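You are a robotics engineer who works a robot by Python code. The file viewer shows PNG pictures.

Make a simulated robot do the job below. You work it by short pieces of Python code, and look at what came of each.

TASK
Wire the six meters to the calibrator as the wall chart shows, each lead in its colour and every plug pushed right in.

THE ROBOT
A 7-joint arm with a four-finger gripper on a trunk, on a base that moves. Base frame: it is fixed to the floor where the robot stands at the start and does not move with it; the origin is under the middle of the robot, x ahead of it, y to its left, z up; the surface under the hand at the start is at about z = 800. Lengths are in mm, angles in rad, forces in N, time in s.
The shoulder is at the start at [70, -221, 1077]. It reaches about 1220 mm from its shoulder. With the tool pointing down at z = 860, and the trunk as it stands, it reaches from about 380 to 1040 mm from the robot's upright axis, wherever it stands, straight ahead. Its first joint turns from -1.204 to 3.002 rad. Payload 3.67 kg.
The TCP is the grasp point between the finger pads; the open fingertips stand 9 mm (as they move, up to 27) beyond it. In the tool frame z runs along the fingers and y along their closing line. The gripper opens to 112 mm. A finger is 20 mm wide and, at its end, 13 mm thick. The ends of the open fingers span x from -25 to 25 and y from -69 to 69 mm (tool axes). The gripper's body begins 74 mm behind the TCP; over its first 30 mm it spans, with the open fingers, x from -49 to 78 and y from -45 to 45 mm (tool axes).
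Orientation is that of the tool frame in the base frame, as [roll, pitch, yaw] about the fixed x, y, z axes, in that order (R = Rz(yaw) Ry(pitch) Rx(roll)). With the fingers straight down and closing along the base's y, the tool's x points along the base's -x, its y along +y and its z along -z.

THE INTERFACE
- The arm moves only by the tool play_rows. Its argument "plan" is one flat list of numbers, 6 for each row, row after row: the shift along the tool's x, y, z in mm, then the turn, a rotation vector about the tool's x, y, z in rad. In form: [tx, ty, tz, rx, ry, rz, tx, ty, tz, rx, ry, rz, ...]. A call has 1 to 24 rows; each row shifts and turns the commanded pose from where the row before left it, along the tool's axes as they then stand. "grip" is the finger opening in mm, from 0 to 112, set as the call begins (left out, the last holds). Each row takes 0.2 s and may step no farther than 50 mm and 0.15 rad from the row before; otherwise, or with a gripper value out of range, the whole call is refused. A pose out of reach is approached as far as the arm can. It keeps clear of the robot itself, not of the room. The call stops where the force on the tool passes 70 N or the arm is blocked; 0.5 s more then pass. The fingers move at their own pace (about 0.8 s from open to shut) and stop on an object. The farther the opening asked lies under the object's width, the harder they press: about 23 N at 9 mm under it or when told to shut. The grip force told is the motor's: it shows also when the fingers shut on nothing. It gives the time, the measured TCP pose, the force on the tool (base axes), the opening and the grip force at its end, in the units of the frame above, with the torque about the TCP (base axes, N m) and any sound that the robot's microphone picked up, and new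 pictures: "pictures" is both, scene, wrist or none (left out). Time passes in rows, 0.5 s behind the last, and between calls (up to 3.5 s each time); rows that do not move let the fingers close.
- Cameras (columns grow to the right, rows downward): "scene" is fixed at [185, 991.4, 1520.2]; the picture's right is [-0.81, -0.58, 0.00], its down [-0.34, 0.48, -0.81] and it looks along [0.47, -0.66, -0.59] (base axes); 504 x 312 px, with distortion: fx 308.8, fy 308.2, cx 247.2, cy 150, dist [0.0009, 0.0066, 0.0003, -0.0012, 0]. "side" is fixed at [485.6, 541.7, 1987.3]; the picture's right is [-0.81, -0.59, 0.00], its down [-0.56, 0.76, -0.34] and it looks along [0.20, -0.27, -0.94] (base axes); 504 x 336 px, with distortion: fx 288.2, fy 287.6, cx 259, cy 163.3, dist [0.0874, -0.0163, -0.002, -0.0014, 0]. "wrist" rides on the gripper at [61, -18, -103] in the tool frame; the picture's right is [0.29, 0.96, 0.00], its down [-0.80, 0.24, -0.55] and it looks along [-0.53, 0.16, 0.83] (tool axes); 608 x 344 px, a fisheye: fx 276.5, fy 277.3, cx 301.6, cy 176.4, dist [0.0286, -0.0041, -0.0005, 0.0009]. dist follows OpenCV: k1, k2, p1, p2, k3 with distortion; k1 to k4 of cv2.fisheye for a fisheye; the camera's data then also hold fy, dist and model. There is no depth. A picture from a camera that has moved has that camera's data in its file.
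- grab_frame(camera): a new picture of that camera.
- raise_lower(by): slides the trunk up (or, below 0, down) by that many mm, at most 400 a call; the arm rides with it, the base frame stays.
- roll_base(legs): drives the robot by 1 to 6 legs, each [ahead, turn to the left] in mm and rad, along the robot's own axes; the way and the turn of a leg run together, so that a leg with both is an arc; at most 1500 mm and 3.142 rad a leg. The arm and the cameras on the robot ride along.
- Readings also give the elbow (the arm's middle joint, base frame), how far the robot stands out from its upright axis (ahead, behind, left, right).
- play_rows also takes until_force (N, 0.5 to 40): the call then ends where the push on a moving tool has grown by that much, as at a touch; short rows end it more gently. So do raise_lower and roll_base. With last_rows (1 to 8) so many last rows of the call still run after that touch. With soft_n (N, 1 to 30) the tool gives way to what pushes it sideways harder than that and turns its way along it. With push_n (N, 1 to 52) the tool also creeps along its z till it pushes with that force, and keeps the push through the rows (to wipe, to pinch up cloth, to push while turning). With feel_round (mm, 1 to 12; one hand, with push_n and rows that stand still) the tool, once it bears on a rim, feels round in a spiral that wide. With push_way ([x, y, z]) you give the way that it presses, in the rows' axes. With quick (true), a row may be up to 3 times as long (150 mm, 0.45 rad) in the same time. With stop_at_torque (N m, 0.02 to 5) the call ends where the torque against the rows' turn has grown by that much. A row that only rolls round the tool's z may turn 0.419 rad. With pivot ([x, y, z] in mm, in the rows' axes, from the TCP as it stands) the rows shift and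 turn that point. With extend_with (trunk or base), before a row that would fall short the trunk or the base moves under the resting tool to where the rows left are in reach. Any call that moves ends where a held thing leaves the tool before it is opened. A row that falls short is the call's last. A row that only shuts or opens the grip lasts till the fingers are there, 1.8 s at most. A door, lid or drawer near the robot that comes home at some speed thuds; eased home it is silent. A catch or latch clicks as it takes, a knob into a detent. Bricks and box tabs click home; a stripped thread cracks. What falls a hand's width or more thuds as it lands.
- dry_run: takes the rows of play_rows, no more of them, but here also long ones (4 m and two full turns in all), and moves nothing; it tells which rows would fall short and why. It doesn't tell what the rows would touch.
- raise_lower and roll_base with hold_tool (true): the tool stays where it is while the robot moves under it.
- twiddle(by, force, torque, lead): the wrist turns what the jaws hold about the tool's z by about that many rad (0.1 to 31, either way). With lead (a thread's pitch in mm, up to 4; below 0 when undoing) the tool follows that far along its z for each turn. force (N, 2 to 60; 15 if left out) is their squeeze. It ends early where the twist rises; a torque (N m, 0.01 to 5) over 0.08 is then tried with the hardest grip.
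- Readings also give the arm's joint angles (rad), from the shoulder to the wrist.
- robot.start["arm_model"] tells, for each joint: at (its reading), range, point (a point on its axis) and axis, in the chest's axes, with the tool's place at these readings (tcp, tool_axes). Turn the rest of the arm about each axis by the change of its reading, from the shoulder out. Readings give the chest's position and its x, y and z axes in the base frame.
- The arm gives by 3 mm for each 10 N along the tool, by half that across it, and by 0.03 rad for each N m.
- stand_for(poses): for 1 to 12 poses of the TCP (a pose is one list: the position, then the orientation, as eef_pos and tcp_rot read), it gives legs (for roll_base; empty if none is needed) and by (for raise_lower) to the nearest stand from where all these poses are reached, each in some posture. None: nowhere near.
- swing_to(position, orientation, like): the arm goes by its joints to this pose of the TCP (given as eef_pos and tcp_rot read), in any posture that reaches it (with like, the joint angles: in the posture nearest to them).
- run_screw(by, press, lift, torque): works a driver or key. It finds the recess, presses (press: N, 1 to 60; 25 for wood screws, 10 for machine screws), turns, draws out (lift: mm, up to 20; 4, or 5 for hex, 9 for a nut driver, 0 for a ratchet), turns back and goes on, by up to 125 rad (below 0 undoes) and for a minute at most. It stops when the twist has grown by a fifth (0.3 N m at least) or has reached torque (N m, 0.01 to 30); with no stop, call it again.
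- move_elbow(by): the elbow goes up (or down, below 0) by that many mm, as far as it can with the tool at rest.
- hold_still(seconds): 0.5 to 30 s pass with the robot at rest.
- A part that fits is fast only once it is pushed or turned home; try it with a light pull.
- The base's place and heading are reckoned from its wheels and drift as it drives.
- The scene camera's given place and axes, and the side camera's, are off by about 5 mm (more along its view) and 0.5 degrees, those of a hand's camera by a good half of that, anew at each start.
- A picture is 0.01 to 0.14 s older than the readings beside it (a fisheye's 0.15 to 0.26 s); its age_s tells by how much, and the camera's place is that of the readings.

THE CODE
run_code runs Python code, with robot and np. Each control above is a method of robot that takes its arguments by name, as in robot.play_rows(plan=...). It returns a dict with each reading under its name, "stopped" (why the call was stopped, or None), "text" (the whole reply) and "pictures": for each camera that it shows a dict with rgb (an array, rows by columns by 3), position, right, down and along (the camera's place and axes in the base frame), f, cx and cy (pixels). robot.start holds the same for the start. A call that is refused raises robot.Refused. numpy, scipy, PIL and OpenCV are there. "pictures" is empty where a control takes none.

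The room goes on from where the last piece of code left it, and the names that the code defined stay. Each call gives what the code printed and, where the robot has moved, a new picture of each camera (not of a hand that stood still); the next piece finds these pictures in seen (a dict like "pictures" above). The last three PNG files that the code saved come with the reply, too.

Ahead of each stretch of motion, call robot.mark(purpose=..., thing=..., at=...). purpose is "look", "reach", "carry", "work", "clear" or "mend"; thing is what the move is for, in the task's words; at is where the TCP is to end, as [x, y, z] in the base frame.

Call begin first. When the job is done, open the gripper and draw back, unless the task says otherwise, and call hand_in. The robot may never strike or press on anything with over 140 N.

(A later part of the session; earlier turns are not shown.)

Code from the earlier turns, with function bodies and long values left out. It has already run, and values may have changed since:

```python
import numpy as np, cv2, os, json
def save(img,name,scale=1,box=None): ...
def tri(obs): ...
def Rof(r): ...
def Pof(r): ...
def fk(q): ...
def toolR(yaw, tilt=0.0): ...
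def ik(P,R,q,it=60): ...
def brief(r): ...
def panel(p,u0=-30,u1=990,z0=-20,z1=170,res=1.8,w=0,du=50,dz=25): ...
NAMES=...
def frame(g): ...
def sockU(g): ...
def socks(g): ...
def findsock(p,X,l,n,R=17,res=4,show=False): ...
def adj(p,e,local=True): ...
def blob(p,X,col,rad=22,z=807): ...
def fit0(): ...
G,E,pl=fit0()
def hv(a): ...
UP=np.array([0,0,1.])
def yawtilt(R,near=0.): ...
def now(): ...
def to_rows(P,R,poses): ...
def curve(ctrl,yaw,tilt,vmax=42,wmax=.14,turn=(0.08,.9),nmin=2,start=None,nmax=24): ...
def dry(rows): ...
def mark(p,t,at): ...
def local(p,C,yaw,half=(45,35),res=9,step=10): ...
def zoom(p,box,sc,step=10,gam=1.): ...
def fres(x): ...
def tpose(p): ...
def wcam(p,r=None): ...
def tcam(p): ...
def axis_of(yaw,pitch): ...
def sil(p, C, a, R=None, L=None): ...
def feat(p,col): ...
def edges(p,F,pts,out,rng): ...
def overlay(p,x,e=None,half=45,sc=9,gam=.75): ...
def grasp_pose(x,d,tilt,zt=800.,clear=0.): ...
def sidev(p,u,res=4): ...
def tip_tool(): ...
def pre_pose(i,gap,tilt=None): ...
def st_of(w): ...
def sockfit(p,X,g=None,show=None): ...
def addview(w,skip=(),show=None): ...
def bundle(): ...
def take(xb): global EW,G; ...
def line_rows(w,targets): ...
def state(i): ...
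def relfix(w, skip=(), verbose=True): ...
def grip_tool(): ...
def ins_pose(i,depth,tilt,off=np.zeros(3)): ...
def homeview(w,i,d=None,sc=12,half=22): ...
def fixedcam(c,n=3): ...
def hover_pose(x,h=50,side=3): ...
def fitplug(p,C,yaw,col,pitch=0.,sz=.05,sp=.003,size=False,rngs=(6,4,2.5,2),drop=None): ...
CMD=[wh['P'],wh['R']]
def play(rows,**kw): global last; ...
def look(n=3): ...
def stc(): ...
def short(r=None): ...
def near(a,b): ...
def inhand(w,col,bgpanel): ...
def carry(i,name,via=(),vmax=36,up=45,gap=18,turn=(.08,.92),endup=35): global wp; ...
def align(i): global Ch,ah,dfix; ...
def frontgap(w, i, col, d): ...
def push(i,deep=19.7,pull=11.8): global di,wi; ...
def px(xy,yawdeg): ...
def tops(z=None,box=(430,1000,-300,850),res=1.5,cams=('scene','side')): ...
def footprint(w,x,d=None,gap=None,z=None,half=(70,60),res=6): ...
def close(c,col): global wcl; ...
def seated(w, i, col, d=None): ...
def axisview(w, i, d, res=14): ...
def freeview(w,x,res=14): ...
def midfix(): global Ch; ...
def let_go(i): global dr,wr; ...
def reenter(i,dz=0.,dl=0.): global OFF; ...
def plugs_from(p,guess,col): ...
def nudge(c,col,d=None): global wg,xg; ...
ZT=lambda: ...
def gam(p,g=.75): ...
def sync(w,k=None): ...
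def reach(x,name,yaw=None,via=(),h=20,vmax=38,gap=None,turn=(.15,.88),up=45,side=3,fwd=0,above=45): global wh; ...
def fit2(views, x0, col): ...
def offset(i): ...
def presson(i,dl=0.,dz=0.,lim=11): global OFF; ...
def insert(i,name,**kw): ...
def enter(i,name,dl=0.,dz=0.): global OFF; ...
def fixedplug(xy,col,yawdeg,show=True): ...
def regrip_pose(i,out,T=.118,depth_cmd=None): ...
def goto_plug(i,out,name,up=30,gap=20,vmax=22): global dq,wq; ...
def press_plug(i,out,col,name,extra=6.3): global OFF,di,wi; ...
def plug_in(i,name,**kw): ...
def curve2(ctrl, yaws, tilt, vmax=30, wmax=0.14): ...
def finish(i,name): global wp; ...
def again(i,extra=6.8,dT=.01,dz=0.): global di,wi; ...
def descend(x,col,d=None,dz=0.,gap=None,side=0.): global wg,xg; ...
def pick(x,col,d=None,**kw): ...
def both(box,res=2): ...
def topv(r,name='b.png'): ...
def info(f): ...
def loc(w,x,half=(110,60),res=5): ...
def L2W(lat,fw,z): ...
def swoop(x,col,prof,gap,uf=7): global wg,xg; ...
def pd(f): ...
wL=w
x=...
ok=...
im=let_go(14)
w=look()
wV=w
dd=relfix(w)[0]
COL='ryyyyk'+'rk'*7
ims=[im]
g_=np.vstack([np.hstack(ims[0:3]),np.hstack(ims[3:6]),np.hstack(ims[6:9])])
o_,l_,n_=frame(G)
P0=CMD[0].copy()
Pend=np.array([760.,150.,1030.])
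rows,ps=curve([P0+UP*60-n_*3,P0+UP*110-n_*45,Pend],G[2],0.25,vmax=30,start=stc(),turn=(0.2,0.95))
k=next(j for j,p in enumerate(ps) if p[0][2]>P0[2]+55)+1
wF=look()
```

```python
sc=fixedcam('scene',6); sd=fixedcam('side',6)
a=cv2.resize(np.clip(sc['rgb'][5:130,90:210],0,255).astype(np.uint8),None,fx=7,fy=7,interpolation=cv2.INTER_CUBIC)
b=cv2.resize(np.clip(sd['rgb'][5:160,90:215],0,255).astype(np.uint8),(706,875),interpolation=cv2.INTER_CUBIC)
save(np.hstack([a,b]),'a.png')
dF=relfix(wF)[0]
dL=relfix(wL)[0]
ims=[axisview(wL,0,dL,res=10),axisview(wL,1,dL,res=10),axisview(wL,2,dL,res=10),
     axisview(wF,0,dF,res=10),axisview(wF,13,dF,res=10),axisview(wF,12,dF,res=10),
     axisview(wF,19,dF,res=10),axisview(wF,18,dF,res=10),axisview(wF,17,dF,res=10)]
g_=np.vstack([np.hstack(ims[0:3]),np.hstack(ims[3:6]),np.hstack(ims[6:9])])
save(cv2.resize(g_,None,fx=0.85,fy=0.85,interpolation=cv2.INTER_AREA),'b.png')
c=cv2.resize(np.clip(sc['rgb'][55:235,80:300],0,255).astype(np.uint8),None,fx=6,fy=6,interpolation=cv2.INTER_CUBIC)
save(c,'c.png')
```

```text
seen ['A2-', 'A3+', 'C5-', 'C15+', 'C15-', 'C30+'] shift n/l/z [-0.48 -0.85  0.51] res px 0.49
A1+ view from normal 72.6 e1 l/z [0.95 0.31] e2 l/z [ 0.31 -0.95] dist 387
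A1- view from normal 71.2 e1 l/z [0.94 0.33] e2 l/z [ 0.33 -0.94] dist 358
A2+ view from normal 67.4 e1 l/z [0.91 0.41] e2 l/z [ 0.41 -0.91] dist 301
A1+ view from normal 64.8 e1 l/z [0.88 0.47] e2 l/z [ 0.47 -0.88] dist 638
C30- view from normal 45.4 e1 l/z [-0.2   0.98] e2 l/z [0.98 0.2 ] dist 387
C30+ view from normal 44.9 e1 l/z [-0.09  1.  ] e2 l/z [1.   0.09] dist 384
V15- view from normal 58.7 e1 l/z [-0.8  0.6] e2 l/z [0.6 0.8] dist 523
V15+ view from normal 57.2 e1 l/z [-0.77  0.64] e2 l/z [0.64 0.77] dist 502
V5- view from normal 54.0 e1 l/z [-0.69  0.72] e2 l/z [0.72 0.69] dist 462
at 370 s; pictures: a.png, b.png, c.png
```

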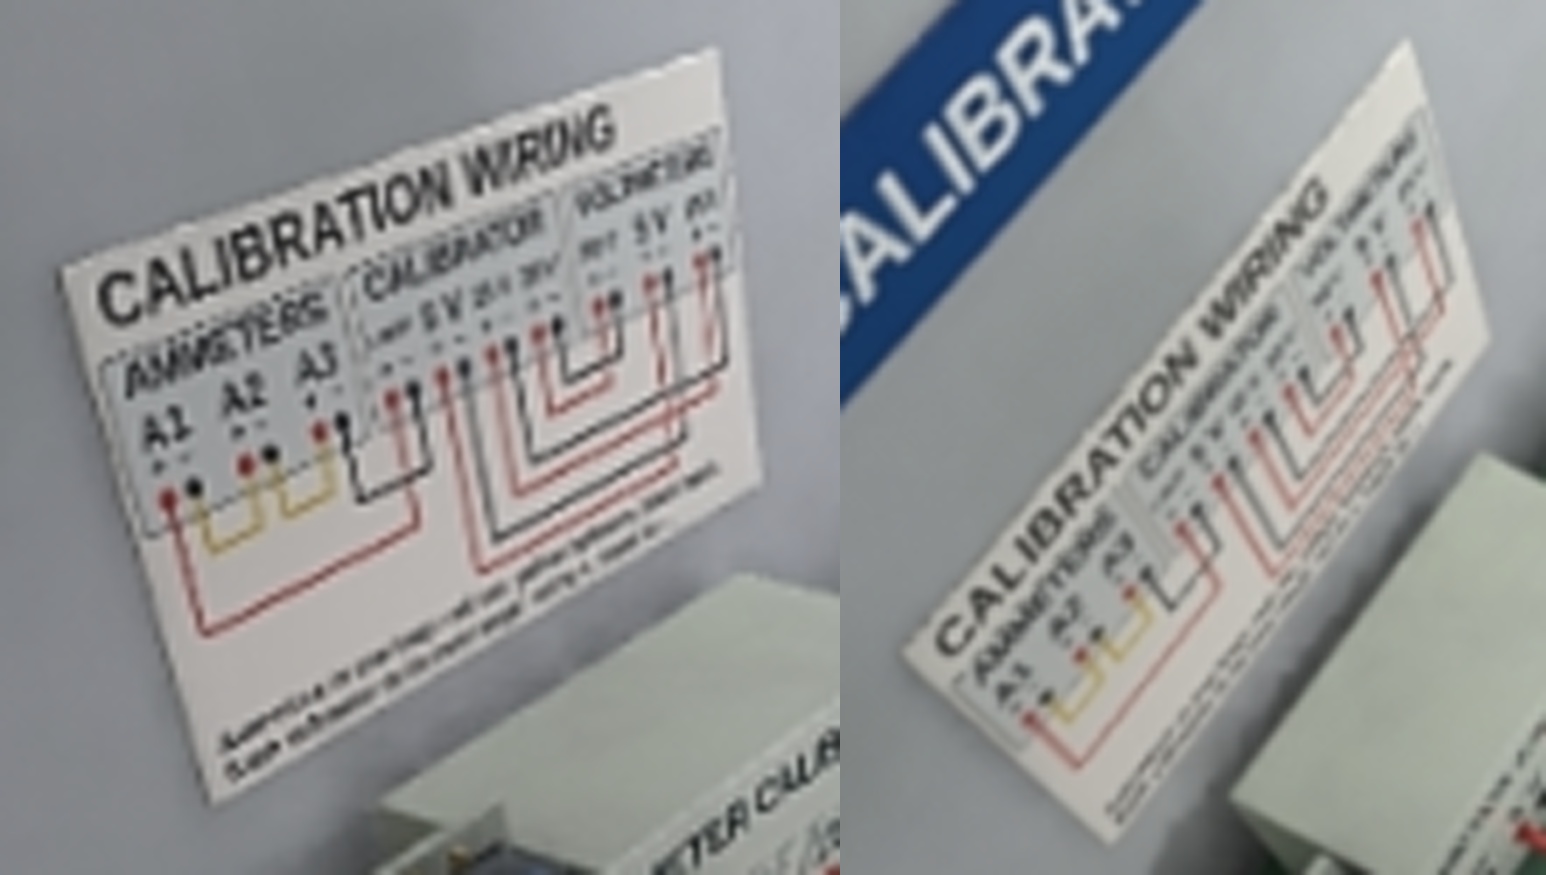

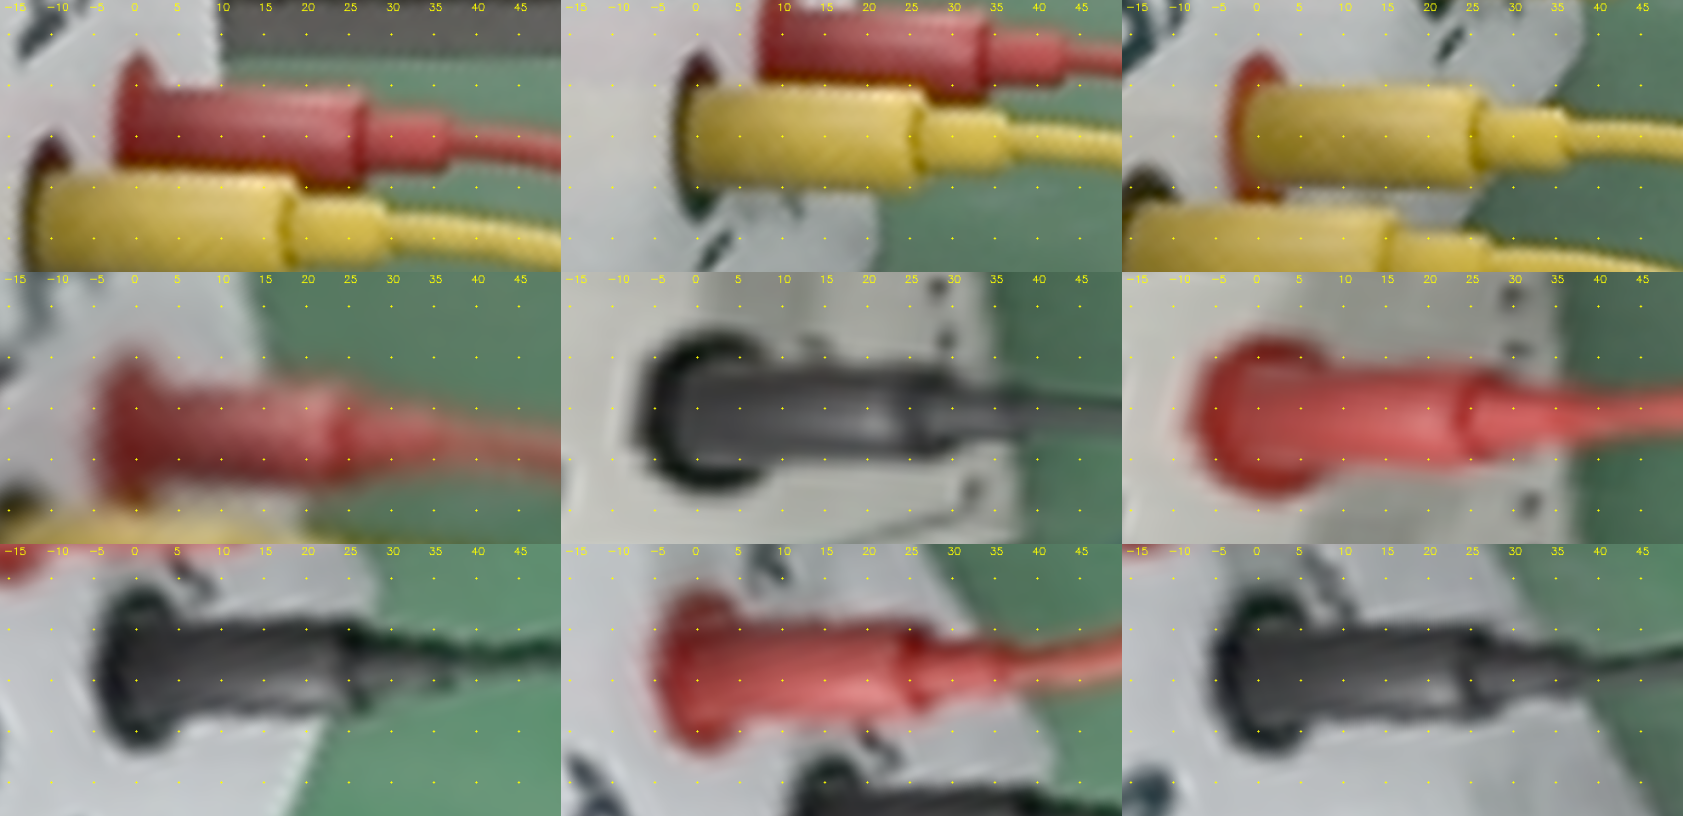

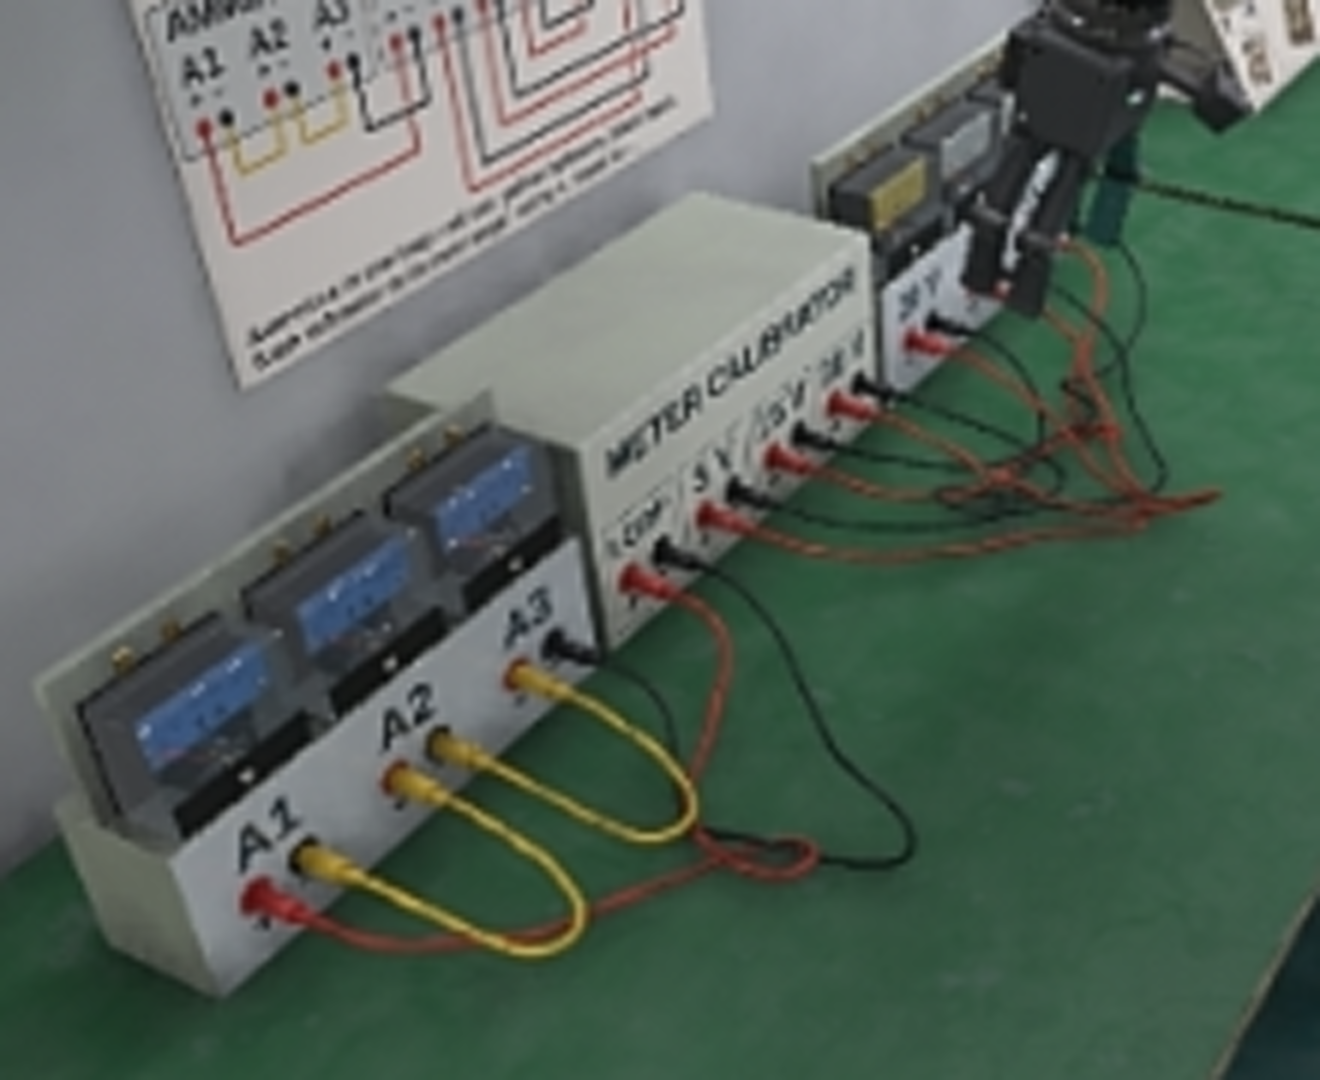

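```python
dV=relfix(wV)[0]
ims=[axisview(wV,i,dV,res=10) for i in (6,7,8,9)]
save(np.vstack([np.hstack(ims[:2]),np.hstack(ims[2:])]),'a.png')
```

```text
seen ['C5+', 'C5-', 'C15+', 'C15-', 'V5+', 'V5-', 'V15+'] shift n/l/z [-0.55 -0.54  0.51] res px 0.37
L+ view from normal 73.1 e1 l/z [0.95 0.31] e2 l/z [ 0.31 -0.95] dist 391
L- view from normal 71.7 e1 l/z [0.94 0.34] e2 l/z [ 0.34 -0.94] dist 362
C5+ view from normal 69.3 e1 l/z [0.92 0.38] e2 l/z [ 0.38 -0.92] dist 322
C5- view from normal 67.3 e1 l/z [0.91 0.43] e2 l/z [ 0.43 -0.91] dist 294
at 370 s; pictures: a.png
```

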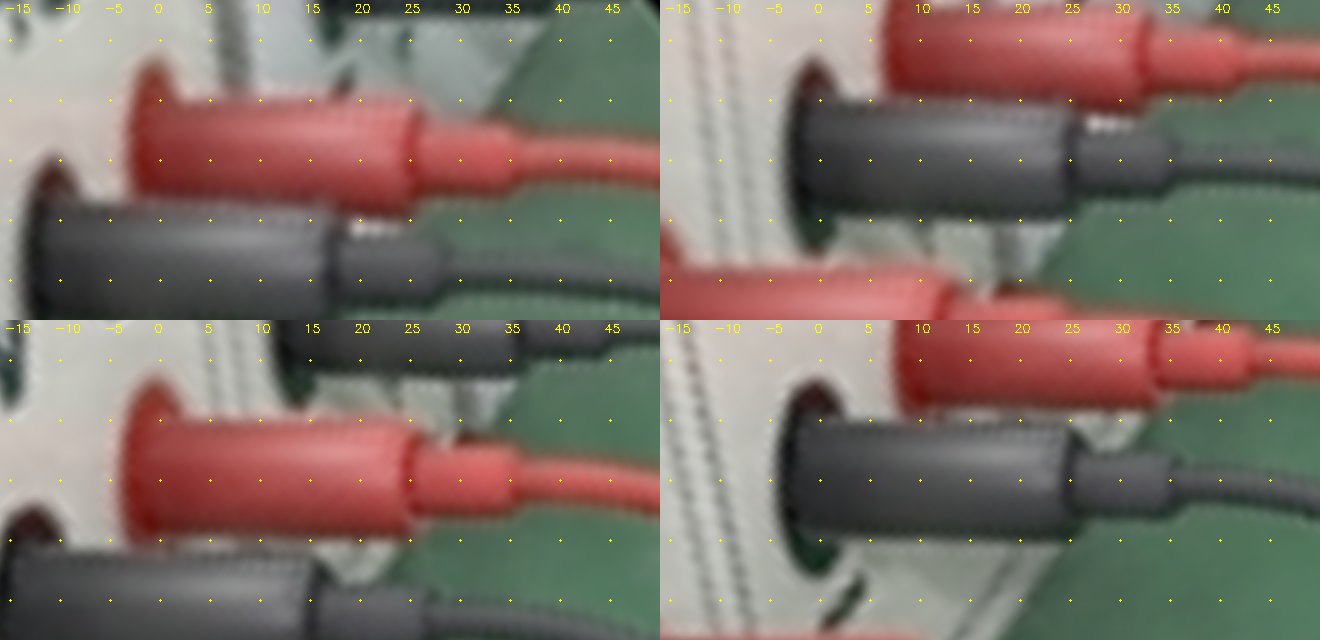

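Request:
hand_in()

```text
Handed in.
```

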